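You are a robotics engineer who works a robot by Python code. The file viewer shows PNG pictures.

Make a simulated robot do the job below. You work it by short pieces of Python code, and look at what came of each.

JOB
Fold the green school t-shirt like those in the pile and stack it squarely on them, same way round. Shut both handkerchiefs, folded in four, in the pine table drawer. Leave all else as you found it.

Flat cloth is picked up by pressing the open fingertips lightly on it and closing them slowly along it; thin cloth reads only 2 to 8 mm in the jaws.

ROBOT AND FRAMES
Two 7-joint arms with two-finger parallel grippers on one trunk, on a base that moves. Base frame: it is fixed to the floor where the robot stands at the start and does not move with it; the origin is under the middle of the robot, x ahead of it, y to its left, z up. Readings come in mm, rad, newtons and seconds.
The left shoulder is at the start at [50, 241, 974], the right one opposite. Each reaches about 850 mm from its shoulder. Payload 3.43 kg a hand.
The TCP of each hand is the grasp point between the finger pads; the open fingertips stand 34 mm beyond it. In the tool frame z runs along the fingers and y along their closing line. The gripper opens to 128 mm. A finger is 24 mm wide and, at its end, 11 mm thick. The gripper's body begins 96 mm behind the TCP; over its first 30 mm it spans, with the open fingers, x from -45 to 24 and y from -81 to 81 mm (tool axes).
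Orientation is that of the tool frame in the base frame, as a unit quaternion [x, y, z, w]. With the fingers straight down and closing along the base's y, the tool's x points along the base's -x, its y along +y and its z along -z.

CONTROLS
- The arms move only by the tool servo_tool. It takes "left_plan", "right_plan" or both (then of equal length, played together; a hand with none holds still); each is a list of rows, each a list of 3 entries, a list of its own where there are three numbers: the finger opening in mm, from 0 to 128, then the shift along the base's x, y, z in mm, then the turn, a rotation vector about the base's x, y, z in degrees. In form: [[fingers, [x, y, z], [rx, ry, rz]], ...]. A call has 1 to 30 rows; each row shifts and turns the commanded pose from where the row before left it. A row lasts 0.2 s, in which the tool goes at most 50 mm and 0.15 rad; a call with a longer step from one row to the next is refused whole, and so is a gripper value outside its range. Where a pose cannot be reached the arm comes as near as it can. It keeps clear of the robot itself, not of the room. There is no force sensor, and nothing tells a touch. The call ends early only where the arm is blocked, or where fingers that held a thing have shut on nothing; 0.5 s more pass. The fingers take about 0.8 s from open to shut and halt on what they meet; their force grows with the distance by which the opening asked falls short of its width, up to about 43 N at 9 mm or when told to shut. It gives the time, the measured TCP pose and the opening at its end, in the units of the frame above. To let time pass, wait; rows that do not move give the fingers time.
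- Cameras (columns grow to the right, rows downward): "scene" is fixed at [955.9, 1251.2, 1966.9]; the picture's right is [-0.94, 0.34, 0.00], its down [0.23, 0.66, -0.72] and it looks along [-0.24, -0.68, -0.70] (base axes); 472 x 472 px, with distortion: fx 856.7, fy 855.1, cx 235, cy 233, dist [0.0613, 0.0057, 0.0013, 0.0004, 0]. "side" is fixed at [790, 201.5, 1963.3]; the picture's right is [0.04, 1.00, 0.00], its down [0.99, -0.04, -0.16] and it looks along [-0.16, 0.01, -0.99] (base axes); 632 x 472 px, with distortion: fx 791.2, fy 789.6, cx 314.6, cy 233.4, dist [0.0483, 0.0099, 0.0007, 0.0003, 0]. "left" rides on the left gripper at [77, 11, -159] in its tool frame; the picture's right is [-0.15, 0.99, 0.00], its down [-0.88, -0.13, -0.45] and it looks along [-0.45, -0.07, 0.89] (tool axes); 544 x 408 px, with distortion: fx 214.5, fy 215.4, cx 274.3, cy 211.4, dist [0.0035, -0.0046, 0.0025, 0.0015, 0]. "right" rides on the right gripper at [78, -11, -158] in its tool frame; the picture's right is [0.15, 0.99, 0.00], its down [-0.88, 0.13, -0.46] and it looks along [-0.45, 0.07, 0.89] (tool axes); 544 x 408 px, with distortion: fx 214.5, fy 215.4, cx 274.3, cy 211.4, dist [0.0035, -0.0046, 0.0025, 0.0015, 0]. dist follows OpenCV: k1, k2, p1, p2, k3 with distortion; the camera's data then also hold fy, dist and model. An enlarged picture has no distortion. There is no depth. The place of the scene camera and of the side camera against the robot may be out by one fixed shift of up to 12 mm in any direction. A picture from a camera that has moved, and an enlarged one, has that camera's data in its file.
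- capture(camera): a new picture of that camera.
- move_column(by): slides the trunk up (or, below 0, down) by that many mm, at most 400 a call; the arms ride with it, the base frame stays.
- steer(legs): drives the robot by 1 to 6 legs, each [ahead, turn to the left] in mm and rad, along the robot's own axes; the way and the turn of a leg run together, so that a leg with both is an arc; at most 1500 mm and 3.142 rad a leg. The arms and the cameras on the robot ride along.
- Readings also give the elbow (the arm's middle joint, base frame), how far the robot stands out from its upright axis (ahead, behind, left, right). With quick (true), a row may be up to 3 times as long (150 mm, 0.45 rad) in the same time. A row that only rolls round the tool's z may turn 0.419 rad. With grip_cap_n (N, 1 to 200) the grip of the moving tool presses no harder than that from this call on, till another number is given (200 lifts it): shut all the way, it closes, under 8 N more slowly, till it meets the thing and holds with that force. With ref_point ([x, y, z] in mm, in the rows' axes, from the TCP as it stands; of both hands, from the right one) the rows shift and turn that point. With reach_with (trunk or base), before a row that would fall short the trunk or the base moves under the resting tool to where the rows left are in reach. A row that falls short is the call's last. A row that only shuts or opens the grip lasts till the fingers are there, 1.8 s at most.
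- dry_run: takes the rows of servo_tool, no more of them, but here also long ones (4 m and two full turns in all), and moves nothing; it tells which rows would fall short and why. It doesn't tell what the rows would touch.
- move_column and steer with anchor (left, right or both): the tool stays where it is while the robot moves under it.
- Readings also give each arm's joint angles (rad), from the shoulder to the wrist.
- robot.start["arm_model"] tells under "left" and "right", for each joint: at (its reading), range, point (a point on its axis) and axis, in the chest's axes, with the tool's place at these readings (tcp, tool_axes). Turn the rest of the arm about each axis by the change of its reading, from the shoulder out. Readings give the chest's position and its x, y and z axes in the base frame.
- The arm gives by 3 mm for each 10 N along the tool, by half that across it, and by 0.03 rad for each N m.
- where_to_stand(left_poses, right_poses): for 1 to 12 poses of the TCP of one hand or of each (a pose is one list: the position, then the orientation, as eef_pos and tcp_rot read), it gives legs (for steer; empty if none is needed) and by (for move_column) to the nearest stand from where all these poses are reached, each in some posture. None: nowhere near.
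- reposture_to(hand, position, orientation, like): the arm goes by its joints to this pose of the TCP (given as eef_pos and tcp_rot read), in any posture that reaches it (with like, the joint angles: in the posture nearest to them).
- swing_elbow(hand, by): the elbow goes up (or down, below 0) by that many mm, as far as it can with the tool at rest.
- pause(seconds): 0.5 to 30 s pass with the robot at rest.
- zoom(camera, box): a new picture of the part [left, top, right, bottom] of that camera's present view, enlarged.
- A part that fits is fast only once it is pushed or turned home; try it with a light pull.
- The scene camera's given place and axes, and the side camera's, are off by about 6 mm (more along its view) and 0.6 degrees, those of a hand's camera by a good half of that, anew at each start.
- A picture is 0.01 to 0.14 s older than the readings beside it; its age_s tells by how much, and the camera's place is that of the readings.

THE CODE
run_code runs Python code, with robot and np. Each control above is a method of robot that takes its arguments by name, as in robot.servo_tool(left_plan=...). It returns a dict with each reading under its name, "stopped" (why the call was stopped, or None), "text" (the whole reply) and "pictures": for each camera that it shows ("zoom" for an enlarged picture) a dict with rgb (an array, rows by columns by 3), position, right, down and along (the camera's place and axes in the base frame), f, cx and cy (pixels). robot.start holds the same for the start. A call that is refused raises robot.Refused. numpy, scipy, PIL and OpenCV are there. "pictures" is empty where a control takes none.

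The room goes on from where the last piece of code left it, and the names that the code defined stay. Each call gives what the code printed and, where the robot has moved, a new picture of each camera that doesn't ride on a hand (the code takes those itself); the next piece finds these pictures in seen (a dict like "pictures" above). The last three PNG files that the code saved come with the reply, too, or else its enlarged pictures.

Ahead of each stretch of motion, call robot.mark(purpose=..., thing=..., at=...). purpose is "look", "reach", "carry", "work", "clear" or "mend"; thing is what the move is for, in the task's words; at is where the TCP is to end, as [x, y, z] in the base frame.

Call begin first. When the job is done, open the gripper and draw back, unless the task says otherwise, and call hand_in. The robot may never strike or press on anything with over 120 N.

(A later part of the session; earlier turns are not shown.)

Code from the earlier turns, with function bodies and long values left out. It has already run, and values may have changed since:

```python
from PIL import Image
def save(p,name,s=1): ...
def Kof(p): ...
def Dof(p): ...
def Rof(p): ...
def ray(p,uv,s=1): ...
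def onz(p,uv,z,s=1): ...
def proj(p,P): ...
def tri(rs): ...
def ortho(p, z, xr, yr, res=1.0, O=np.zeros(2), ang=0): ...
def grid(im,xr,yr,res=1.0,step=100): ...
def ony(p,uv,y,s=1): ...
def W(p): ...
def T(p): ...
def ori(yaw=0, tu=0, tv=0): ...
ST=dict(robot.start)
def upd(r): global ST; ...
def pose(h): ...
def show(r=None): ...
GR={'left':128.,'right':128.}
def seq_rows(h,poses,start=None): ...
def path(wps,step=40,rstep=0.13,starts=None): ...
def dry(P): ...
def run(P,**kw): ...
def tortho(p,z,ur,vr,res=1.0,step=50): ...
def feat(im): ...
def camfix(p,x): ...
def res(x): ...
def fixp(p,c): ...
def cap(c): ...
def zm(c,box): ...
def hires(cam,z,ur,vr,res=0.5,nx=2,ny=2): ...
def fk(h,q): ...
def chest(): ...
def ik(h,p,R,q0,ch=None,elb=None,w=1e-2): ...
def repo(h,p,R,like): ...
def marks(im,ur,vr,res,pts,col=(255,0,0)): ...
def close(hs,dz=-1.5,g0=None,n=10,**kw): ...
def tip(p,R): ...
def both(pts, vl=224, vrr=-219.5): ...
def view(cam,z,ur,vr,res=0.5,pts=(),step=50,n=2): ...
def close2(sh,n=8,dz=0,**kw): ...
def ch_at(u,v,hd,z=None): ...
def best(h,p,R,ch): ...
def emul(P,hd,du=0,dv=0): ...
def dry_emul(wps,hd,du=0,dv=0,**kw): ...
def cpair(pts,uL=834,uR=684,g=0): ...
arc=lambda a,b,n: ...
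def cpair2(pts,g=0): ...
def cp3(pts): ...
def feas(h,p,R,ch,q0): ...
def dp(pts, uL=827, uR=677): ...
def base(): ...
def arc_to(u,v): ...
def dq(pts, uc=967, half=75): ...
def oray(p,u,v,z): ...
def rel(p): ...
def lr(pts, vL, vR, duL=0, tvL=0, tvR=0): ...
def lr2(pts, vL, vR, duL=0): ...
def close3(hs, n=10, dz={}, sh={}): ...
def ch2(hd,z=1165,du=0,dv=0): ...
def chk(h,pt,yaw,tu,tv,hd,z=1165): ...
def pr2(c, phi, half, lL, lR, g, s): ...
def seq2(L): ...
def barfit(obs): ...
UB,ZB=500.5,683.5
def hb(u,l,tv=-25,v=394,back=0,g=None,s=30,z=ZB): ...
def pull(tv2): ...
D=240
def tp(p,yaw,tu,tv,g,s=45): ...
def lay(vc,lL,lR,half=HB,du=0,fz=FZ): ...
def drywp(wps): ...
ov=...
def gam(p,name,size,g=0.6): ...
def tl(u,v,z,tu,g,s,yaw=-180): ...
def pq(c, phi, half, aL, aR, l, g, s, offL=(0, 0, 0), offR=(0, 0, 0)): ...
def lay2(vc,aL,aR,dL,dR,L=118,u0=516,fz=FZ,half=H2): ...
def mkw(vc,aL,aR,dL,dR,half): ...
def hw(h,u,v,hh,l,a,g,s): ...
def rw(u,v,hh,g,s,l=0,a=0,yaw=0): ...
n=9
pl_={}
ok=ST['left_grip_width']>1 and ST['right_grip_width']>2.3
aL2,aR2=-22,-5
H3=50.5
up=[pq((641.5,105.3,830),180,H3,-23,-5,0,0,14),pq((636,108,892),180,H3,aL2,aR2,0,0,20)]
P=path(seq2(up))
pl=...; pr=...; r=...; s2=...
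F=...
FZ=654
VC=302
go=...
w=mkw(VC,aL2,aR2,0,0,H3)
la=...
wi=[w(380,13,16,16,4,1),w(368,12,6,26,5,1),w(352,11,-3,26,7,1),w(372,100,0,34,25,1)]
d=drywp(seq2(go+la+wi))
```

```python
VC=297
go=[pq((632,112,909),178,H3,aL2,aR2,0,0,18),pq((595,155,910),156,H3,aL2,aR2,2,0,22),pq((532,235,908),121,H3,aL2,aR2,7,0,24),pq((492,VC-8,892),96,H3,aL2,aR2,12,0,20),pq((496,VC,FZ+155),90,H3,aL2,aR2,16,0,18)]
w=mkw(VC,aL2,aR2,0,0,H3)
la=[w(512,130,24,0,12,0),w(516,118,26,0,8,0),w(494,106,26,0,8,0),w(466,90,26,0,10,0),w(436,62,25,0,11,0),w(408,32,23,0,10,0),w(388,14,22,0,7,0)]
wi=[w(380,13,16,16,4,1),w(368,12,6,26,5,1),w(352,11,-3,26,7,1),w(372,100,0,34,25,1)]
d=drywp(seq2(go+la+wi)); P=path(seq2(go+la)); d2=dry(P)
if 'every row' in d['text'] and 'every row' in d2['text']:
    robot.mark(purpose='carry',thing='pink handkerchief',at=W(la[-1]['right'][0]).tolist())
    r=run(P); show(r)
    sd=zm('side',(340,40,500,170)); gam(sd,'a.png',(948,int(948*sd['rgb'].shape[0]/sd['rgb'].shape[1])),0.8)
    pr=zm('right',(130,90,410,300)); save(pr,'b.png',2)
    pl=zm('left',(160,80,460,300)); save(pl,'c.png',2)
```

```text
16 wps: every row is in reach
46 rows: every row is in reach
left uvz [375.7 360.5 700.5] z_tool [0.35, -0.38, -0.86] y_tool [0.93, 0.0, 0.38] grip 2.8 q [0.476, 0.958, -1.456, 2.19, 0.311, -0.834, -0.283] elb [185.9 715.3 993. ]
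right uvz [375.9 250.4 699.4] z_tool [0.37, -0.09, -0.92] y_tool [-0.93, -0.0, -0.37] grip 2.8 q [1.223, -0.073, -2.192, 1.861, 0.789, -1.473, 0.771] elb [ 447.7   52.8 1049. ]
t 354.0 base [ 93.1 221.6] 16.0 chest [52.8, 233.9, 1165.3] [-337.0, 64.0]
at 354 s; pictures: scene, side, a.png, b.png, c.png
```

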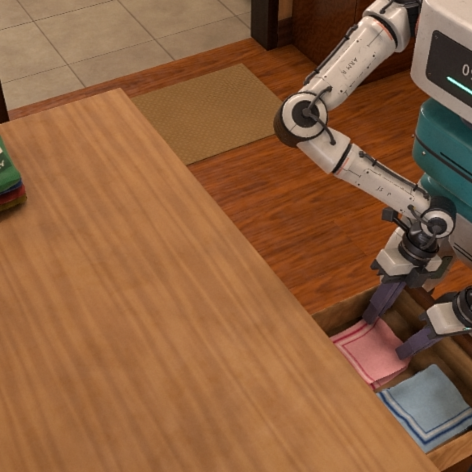

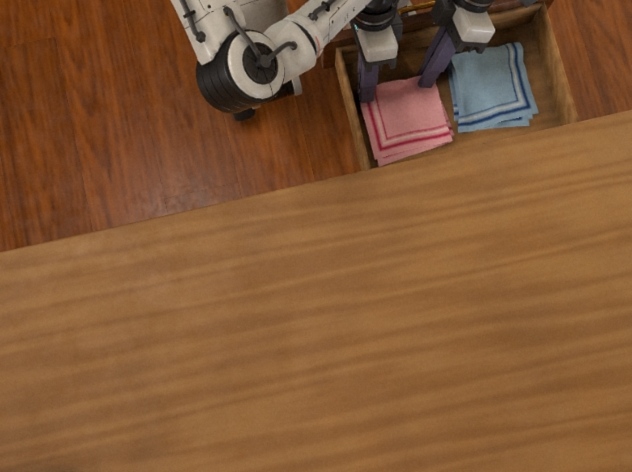

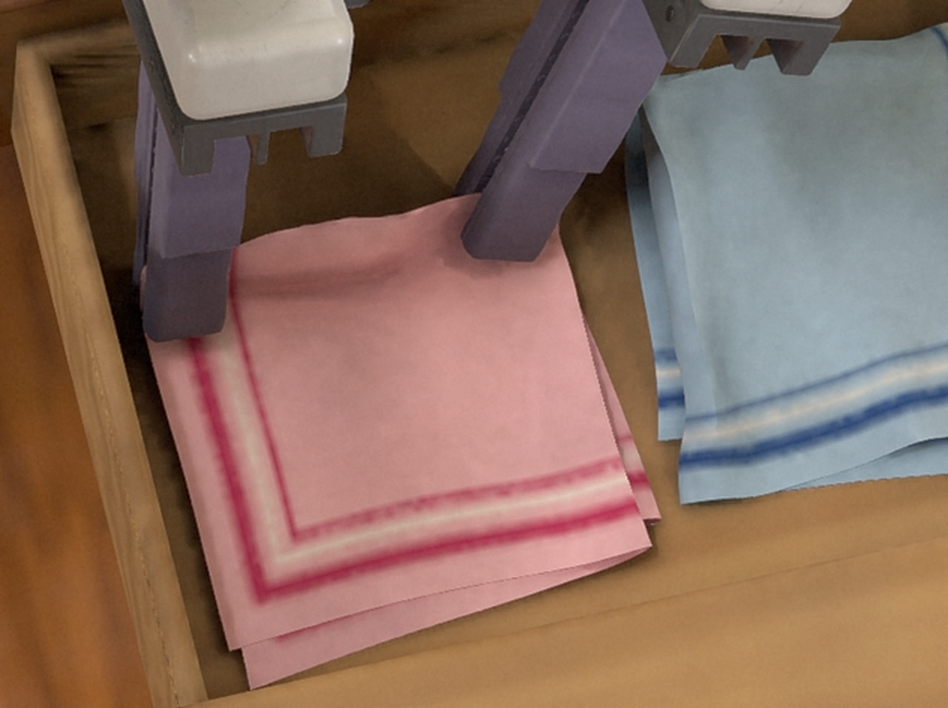

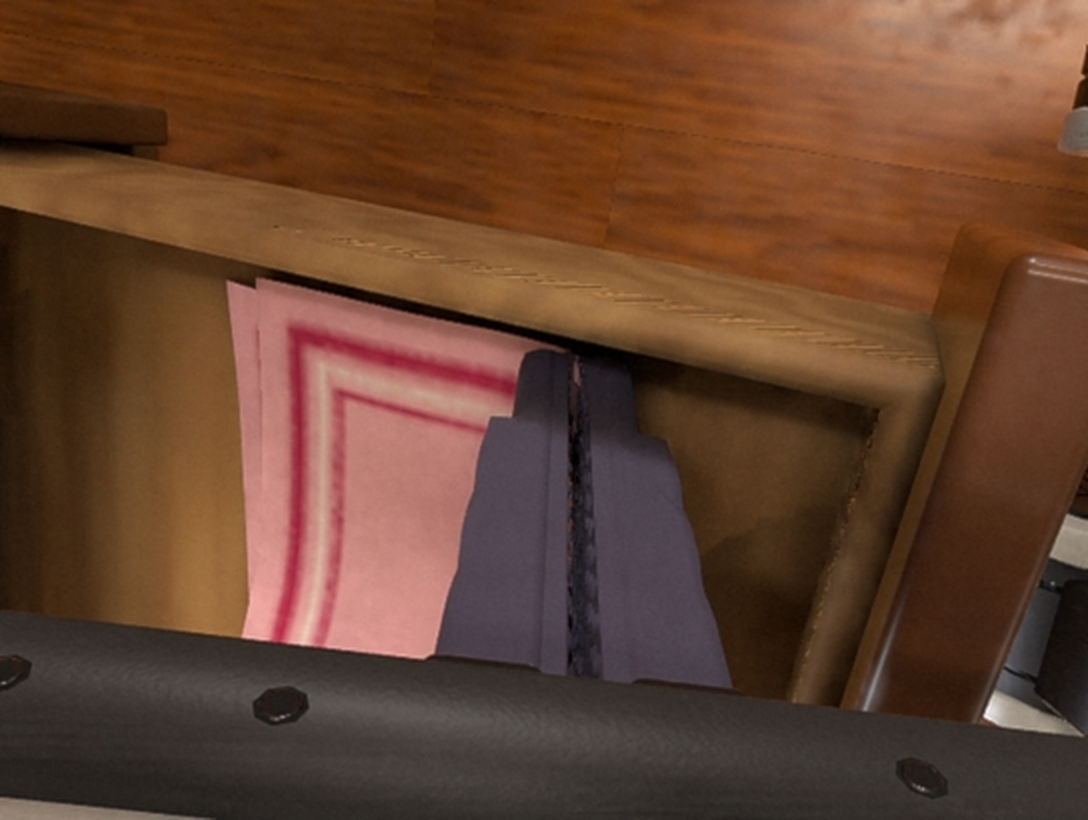

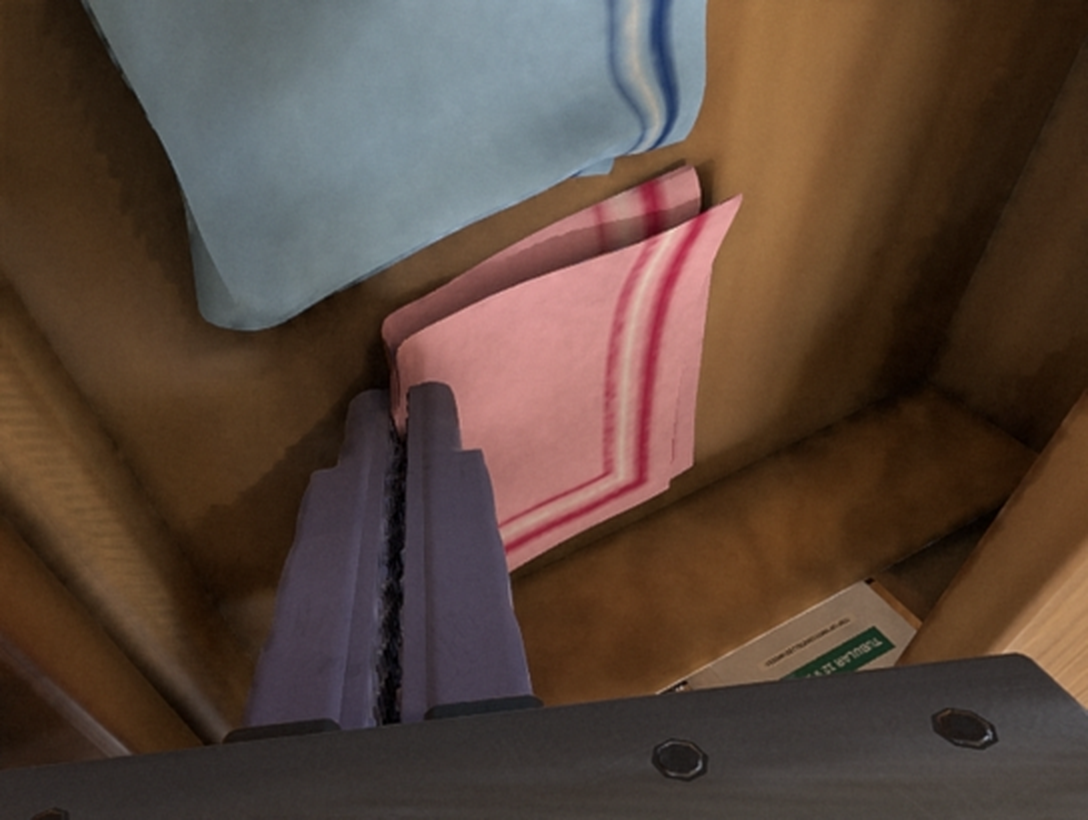

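```python
wi=[w(380,13,16,16,4,1),w(368,12,6,26,5,1),w(352,11,-3,26,7,1),w(368,115,0,26,28,1)]
S=seq2(wi)
S['left']+=[tp((315,420,785),-92,2,-25,24,40),tp((262,452,768),-94,6,-27,24,35)]
S['right']+=[tp((390,170,825),90,3,-2,34,45),tp((410,70,860),90,5,0,40,45)]
P=path(S); d=dry(P)
d2=drywp({'left':S['left']+[hb(UB-D,9,g=24,v=395,back=30,s=18),hb(UB-D,9,g=24,v=395),hb(UB-160,15,g=0,v=395),hb(UB-30,24,g=0,v=395),hb(UB+2,24,g=0,v=395)],'right':S['right']+[S['right'][-1]]*5})
if 'every row' in d['text'] and 'every row' in d2['text']:
    robot.mark(purpose='clear',thing='pink handkerchief',at=W(S['right'][-1][0]).tolist())
    r=run(P); show(r)
    sd=zm('side',(335,10,575,180)); gam(sd,'a.png',(1264,int(1264*sd['rgb'].shape[0]/sd['rgb'].shape[1])),0.85)
    s2=zm('scene',(312,295,472,455)); gam(s2,'b.png',(944,944),0.8)
    pl=cap('left'); ov(pl,[(UB-D,v,ZB) for v in (343,370,395,420,433)],'c.png')
```

```text
16 rows: every row is in reach
11 wps: every row is in reach
left uvz [259.8 468.1 796.4] z_tool [0.09, -0.46, -0.88] y_tool [0.99, -0.04, 0.13] grip 22.8 q [0.606, 1.665, -1.501, 2.513, 1.154, -0.595, -0.909] elb [  84.8  774.3 1172. ]
right uvz [406.9  70.3 894.4] z_tool [0.08, -0.0, -1.0] y_tool [-1.0, -0.0, -0.08] grip 39.8 q [1.698, 0.909, -1.857, 2.473, 1.389, -1.403, 0.106] elb [ 394.1 -225.1 1184. ]
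t 357.7 base [ 93.2 221.7] 16.0 chest [52.8, 234.1, 1163.6] [-337.0, 64.0]
at 358 s; pictures: scene, side, a.png, b.png, c.png
```

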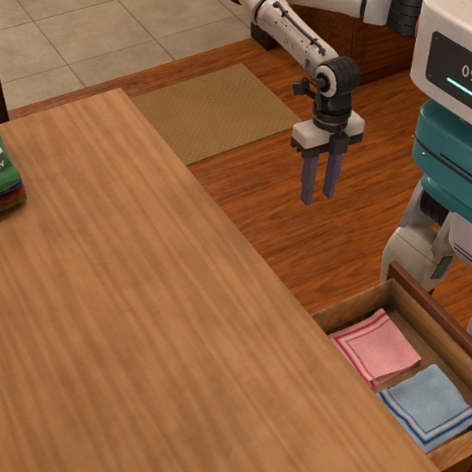

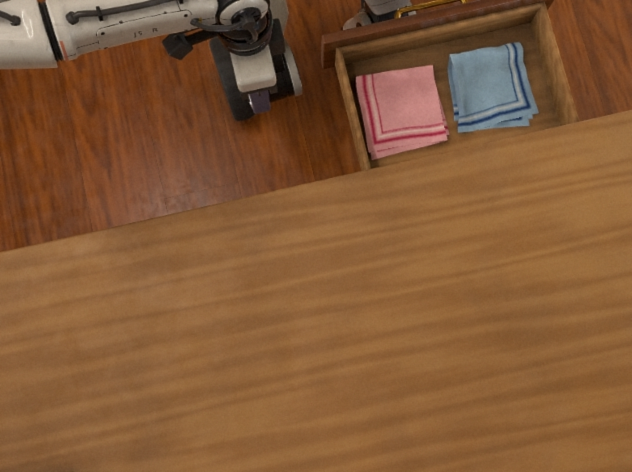

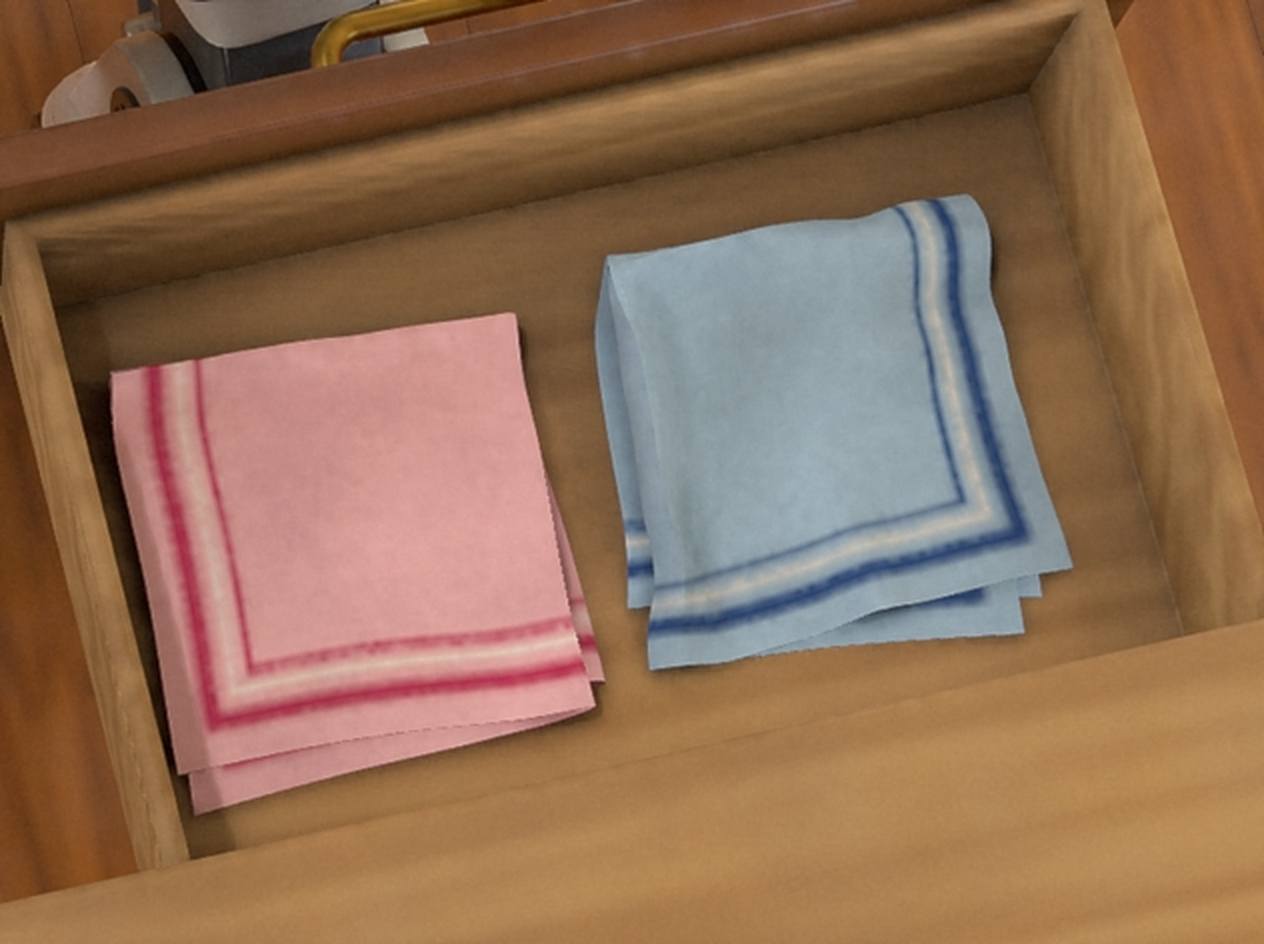

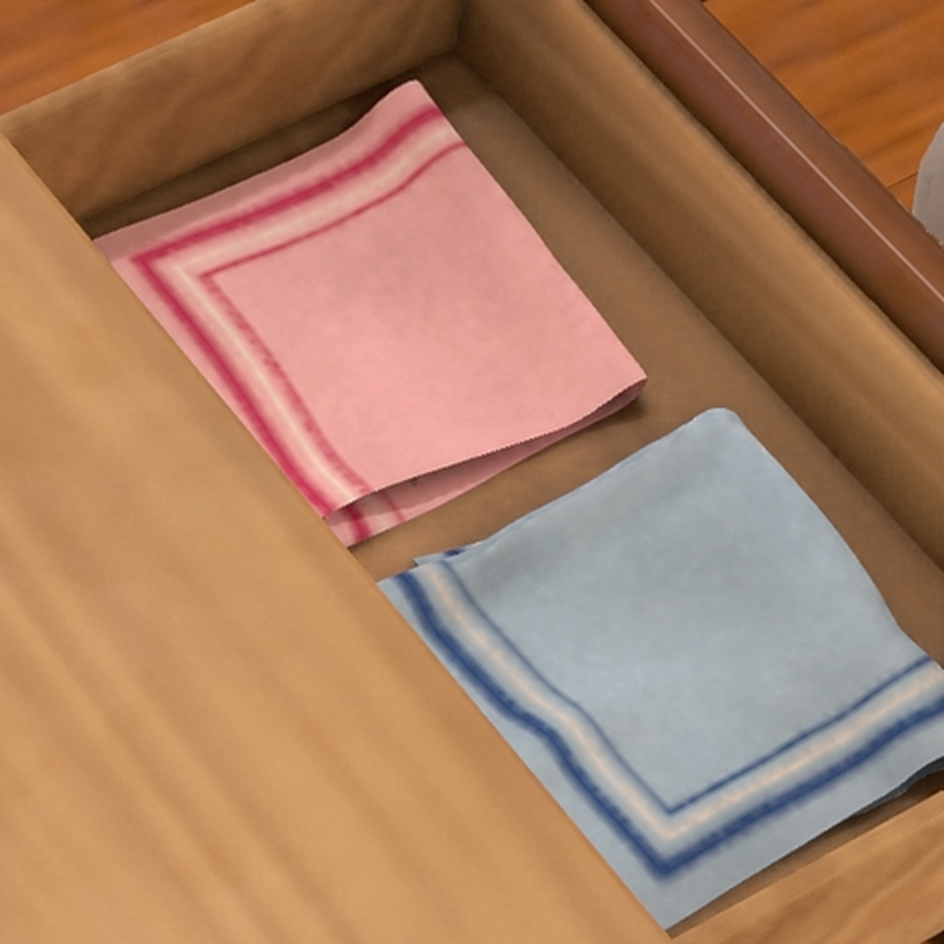

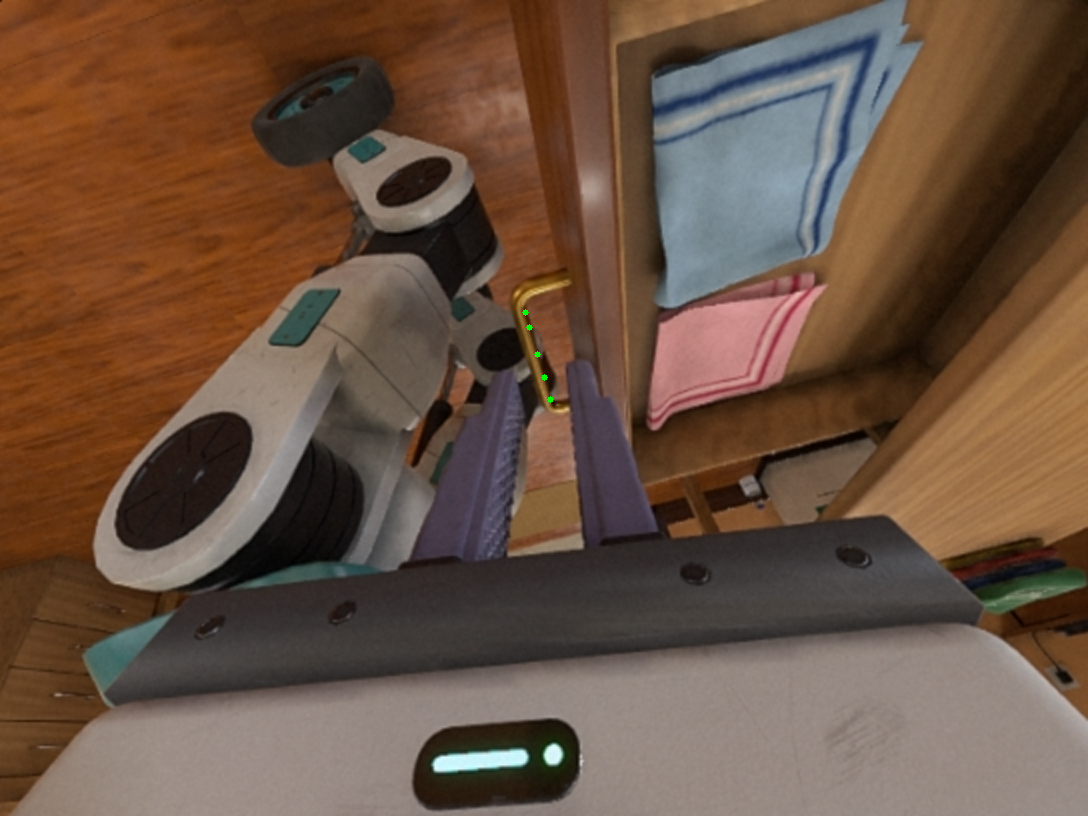

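```python
robot.mark(purpose='reach',thing='drawer handle',at=W(hb(UB-D,9,v=395)[0]).tolist())
P=path({'left':[hb(UB-D,9,g=24,v=395,back=30,s=30),hb(UB-D,9,g=24,v=395,s=12)]}); d=dry(P)
if 'every row' in d['text']:
    r=run(P)
    r=upd(robot.servo_tool(left_plan=[[0,[0,0,0],[0,0,0]]])); GR['left']=0.; show(r)
    p,R=pose('left'); print('bar',p+14*T(R.apply([0,0,1])))
    if 7<ST['left_grip_width']<13:
        robot.mark(purpose='work',thing='drawer',at=W(hb(UB+2,24,v=395)[0]).tolist())
        P=path({'left':[hb(UB-D+16,10,g=0,v=395,s=8),hb(UB-60,22,g=0,v=395,s=21),hb(UB-15,24,g=0,v=395,s=12),hb(UB+3,24,g=0,v=395,s=4.5)]}); d=dry(P)
        if 'every row' in d['text']:
            r=run(P); show(r); print('short',pose('left')[0]-P['left'][-1][0])
            p,R=pose('left'); print('bar',p+14*T(R.apply([0,0,1])))
            pl=cap('left'); save(pl,'a.png',2)
```

```text
7 rows: every row is in reach
left uvz [258.  399.7 697.6] z_tool [0.15, -0.41, -0.9] y_tool [0.99, 0.01, 0.16] grip 9.6 q [0.443, 1.21, -1.623, 2.332, 0.38, -0.7, -0.26] elb [ 144.8  752.2 1048. ]
right uvz [406.8  70.3 894.2] z_tool [0.08, -0.0, -1.0] y_tool [-1.0, 0.0, -0.08] grip 39.8 q [1.695, 0.906, -1.859, 2.473, 1.386, -1.403, 0.108] elb [ 395.1 -225.3 1184. ]
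t 360.3 base [ 93.1 221.6] 16.0 chest [52.7, 233.9, 1164.5] [-337.0, 64.0]
bar [260.1 393.9 685. ]
19 rows: every row is in reach
left uvz [497.3 400.2 695.7] z_tool [0.36, -0.42, -0.83] y_tool [0.92, 0.0, 0.4] grip 9.6 q [0.824, 0.913, -1.576, 1.84, 0.815, -0.557, -0.609] elb [ 246.4  712.4 1026. ]
right uvz [406.7  70.2 894.3] z_tool [0.08, -0.0, -1.0] y_tool [-1.0, 0.0, -0.08] grip 39.8 q [1.693, 0.906, -1.861, 2.471, 1.382, -1.403, 0.11] elb [ 395.3 -224.3 1185. ]
t 364.5 base [ 93.1 221.6] 16.0 chest [52.6, 233.8, 1165.1] [-337.0, 64.0]
short [-1.1 -0.7  0.6]
bar [502.4 394.3 684.1]
at 365 s; pictures: scene, side, a.png
```

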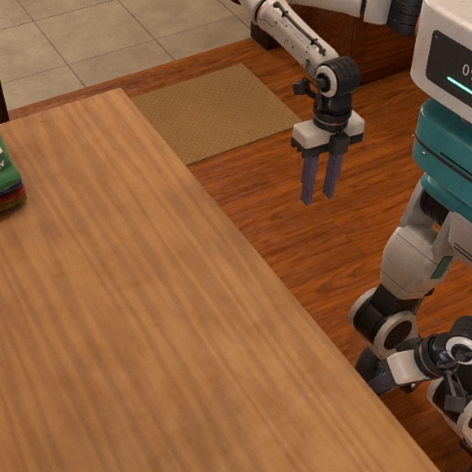

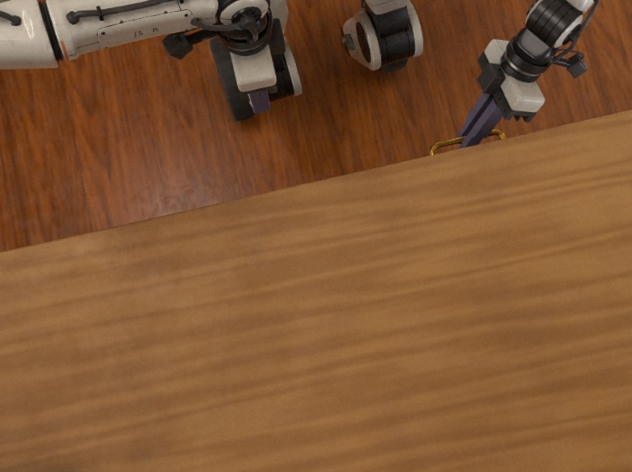

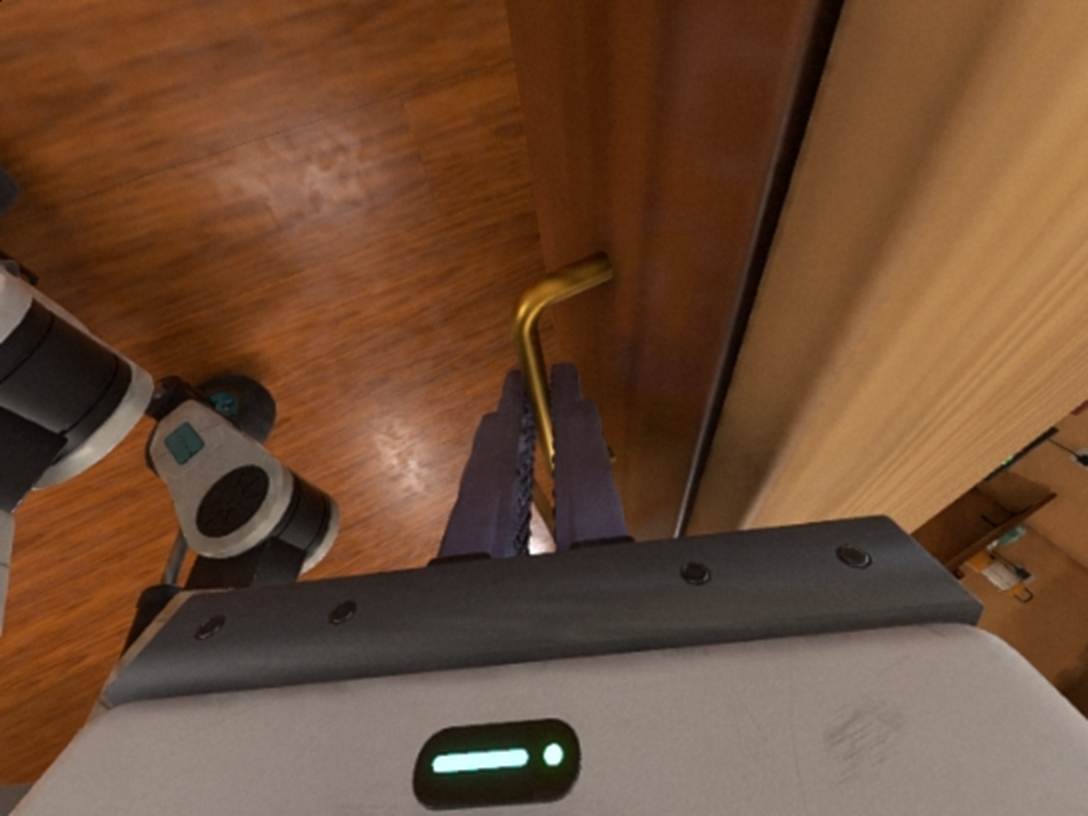

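```python
e=hb(UB+1.5,24,v=395,back=170,g=60,s=35)
robot.mark(purpose='clear',thing='drawer handle',at=W(e[0]).tolist())
r=upd(robot.servo_tool(left_plan=[[22,[0,0,0],[0,0,0]]])); GR['left']=22.
P=path({'left':[hb(UB+1,24,v=394.5,back=35,g=22,s=18),hb(UB+1,24,v=395,back=90,g=26,s=30),e]}); d=dry(P)
if 'every row' in d['text']:
    r=run(P); show(r)
ps2=zm('side',(420,110,520,185)); save(ps2,'a.png',1)
im=view('side',830,(800,1150),(-620,-200),res=0.5); Image.fromarray(im).save('b.png')
s2=zm('scene',(0,110,120,230)); save(s2,'c.png',1.5)
```

```text
7 rows: every row is in reach
left uvz [433.7 473.4 836.5] z_tool [0.37, -0.43, -0.83] y_tool [0.91, 0.0, 0.41] grip 59.6 q [0.993, 1.422, -1.504, 2.304, 1.166, -0.661, -0.822] elb [ 144.7  773.6 1131. ]
right uvz [406.9  70.3 894.2] z_tool [0.08, -0.0, -1.0] y_tool [-1.0, 0.0, -0.08] grip 39.8 q [1.693, 0.906, -1.861, 2.471, 1.382, -1.403, 0.108] elb [ 395.1 -225.3 1185. ]
t 367.9 base [ 93.1 221.6] 16.0 chest [52.9, 233.9, 1165.1] [-337.0, 64.0]
at 368 s; pictures: scene, side, a.png, b.png, c.png
```

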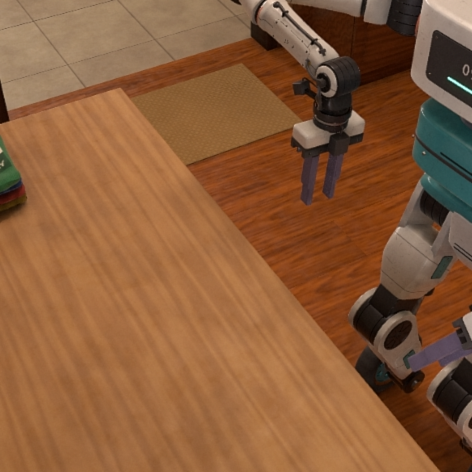

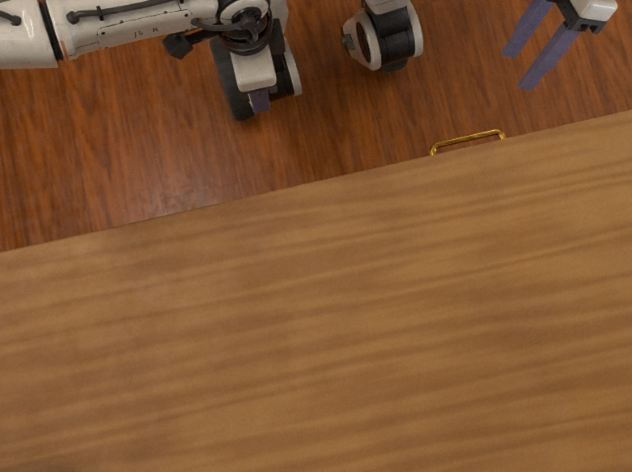

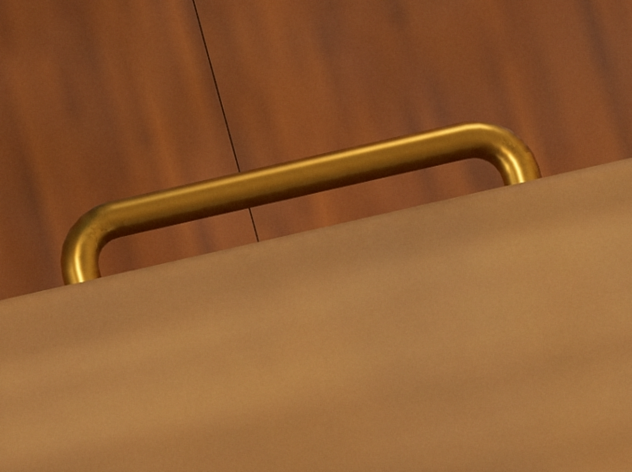

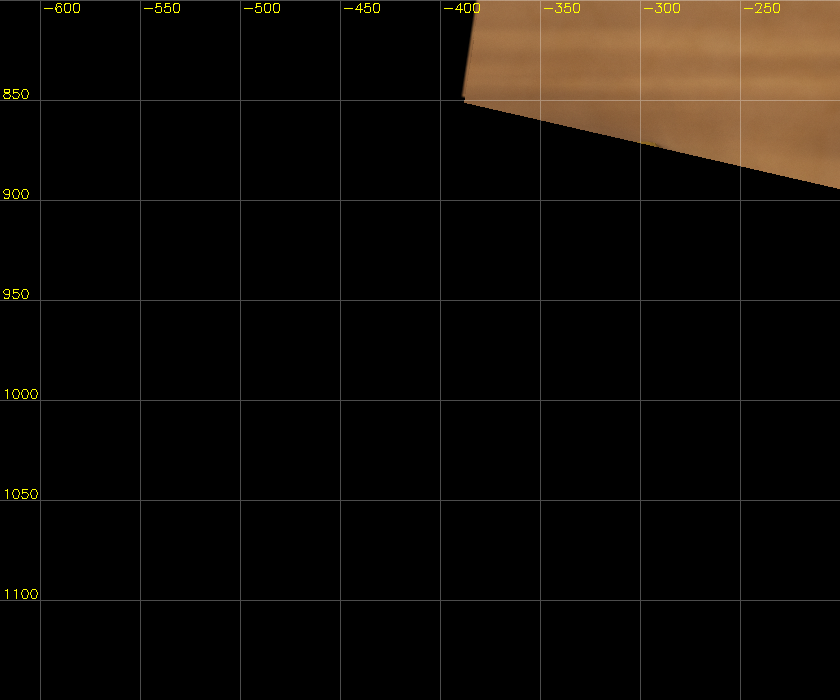

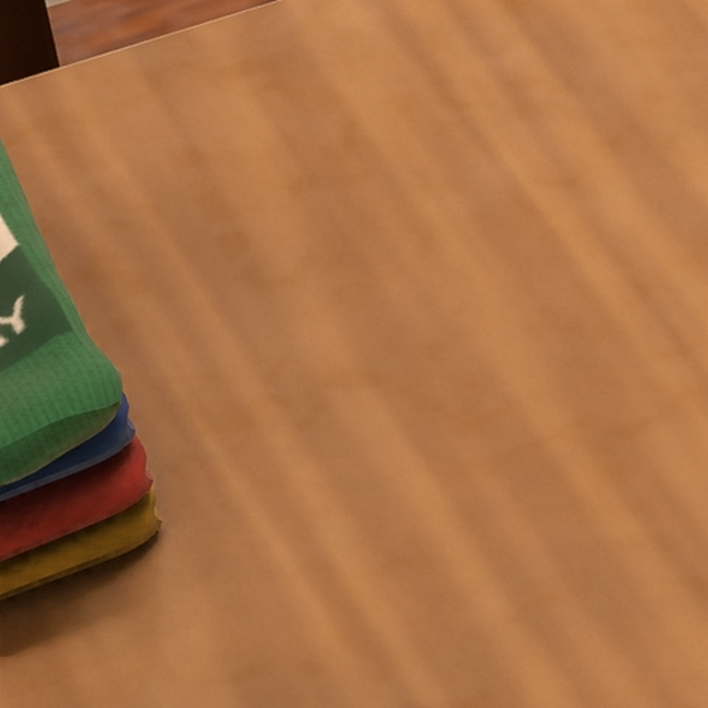

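```python
for c in ('left','right'):
    p=cap(c); uv=proj(p,[W((975,-410,830))])[0]; print(c,uv)
    if c=='left': save(p,'a.png',2)
    if 0<uv[0]<544 and 0<uv[1]<408:
        x,y=uv; z=zm(c,(max(0,x-60),max(0,y-45),min(544,x+60),min(408,y+45))); save(z,c+'.png',1.5)
```

```text
left [404.  275.3]
right [15809564.3 17967626.5]
at 368 s; pictures: a.png, left.png
```

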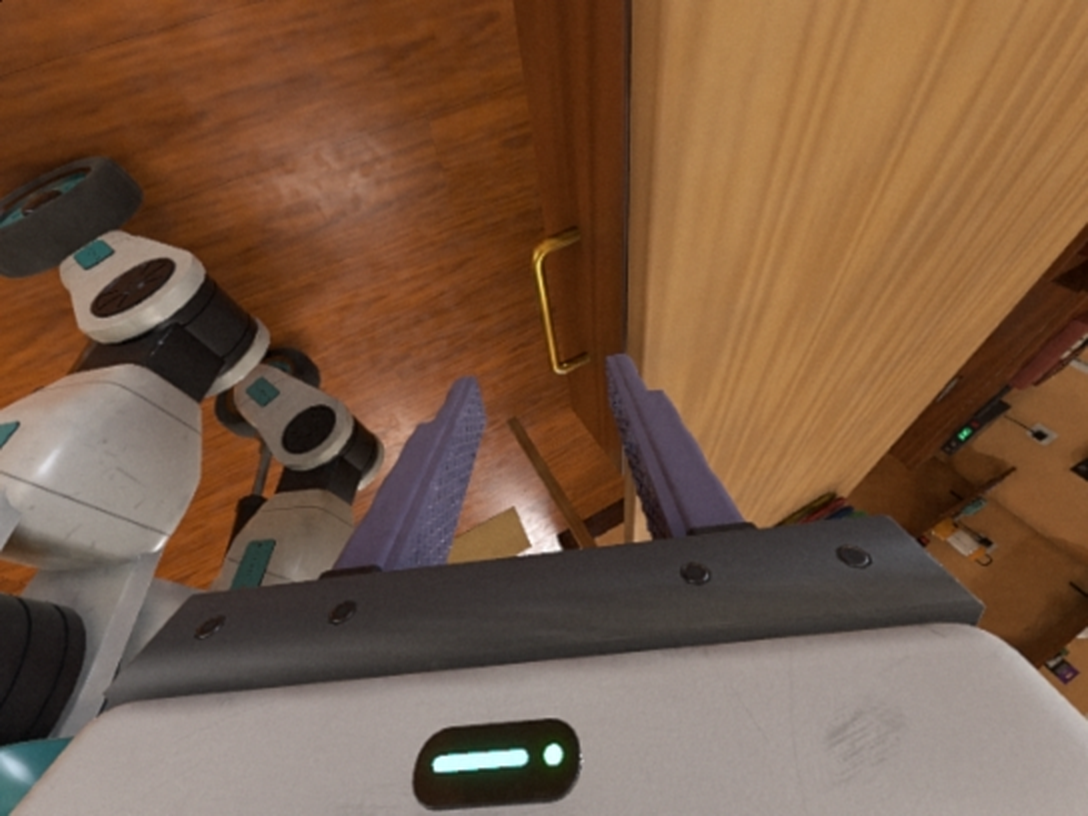

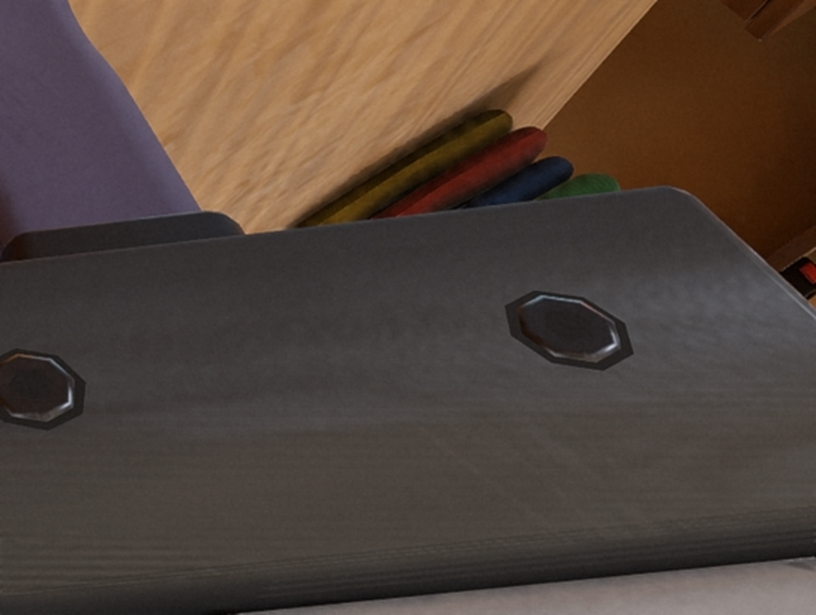

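Request:
hand_in()

```text
Handed in.
```

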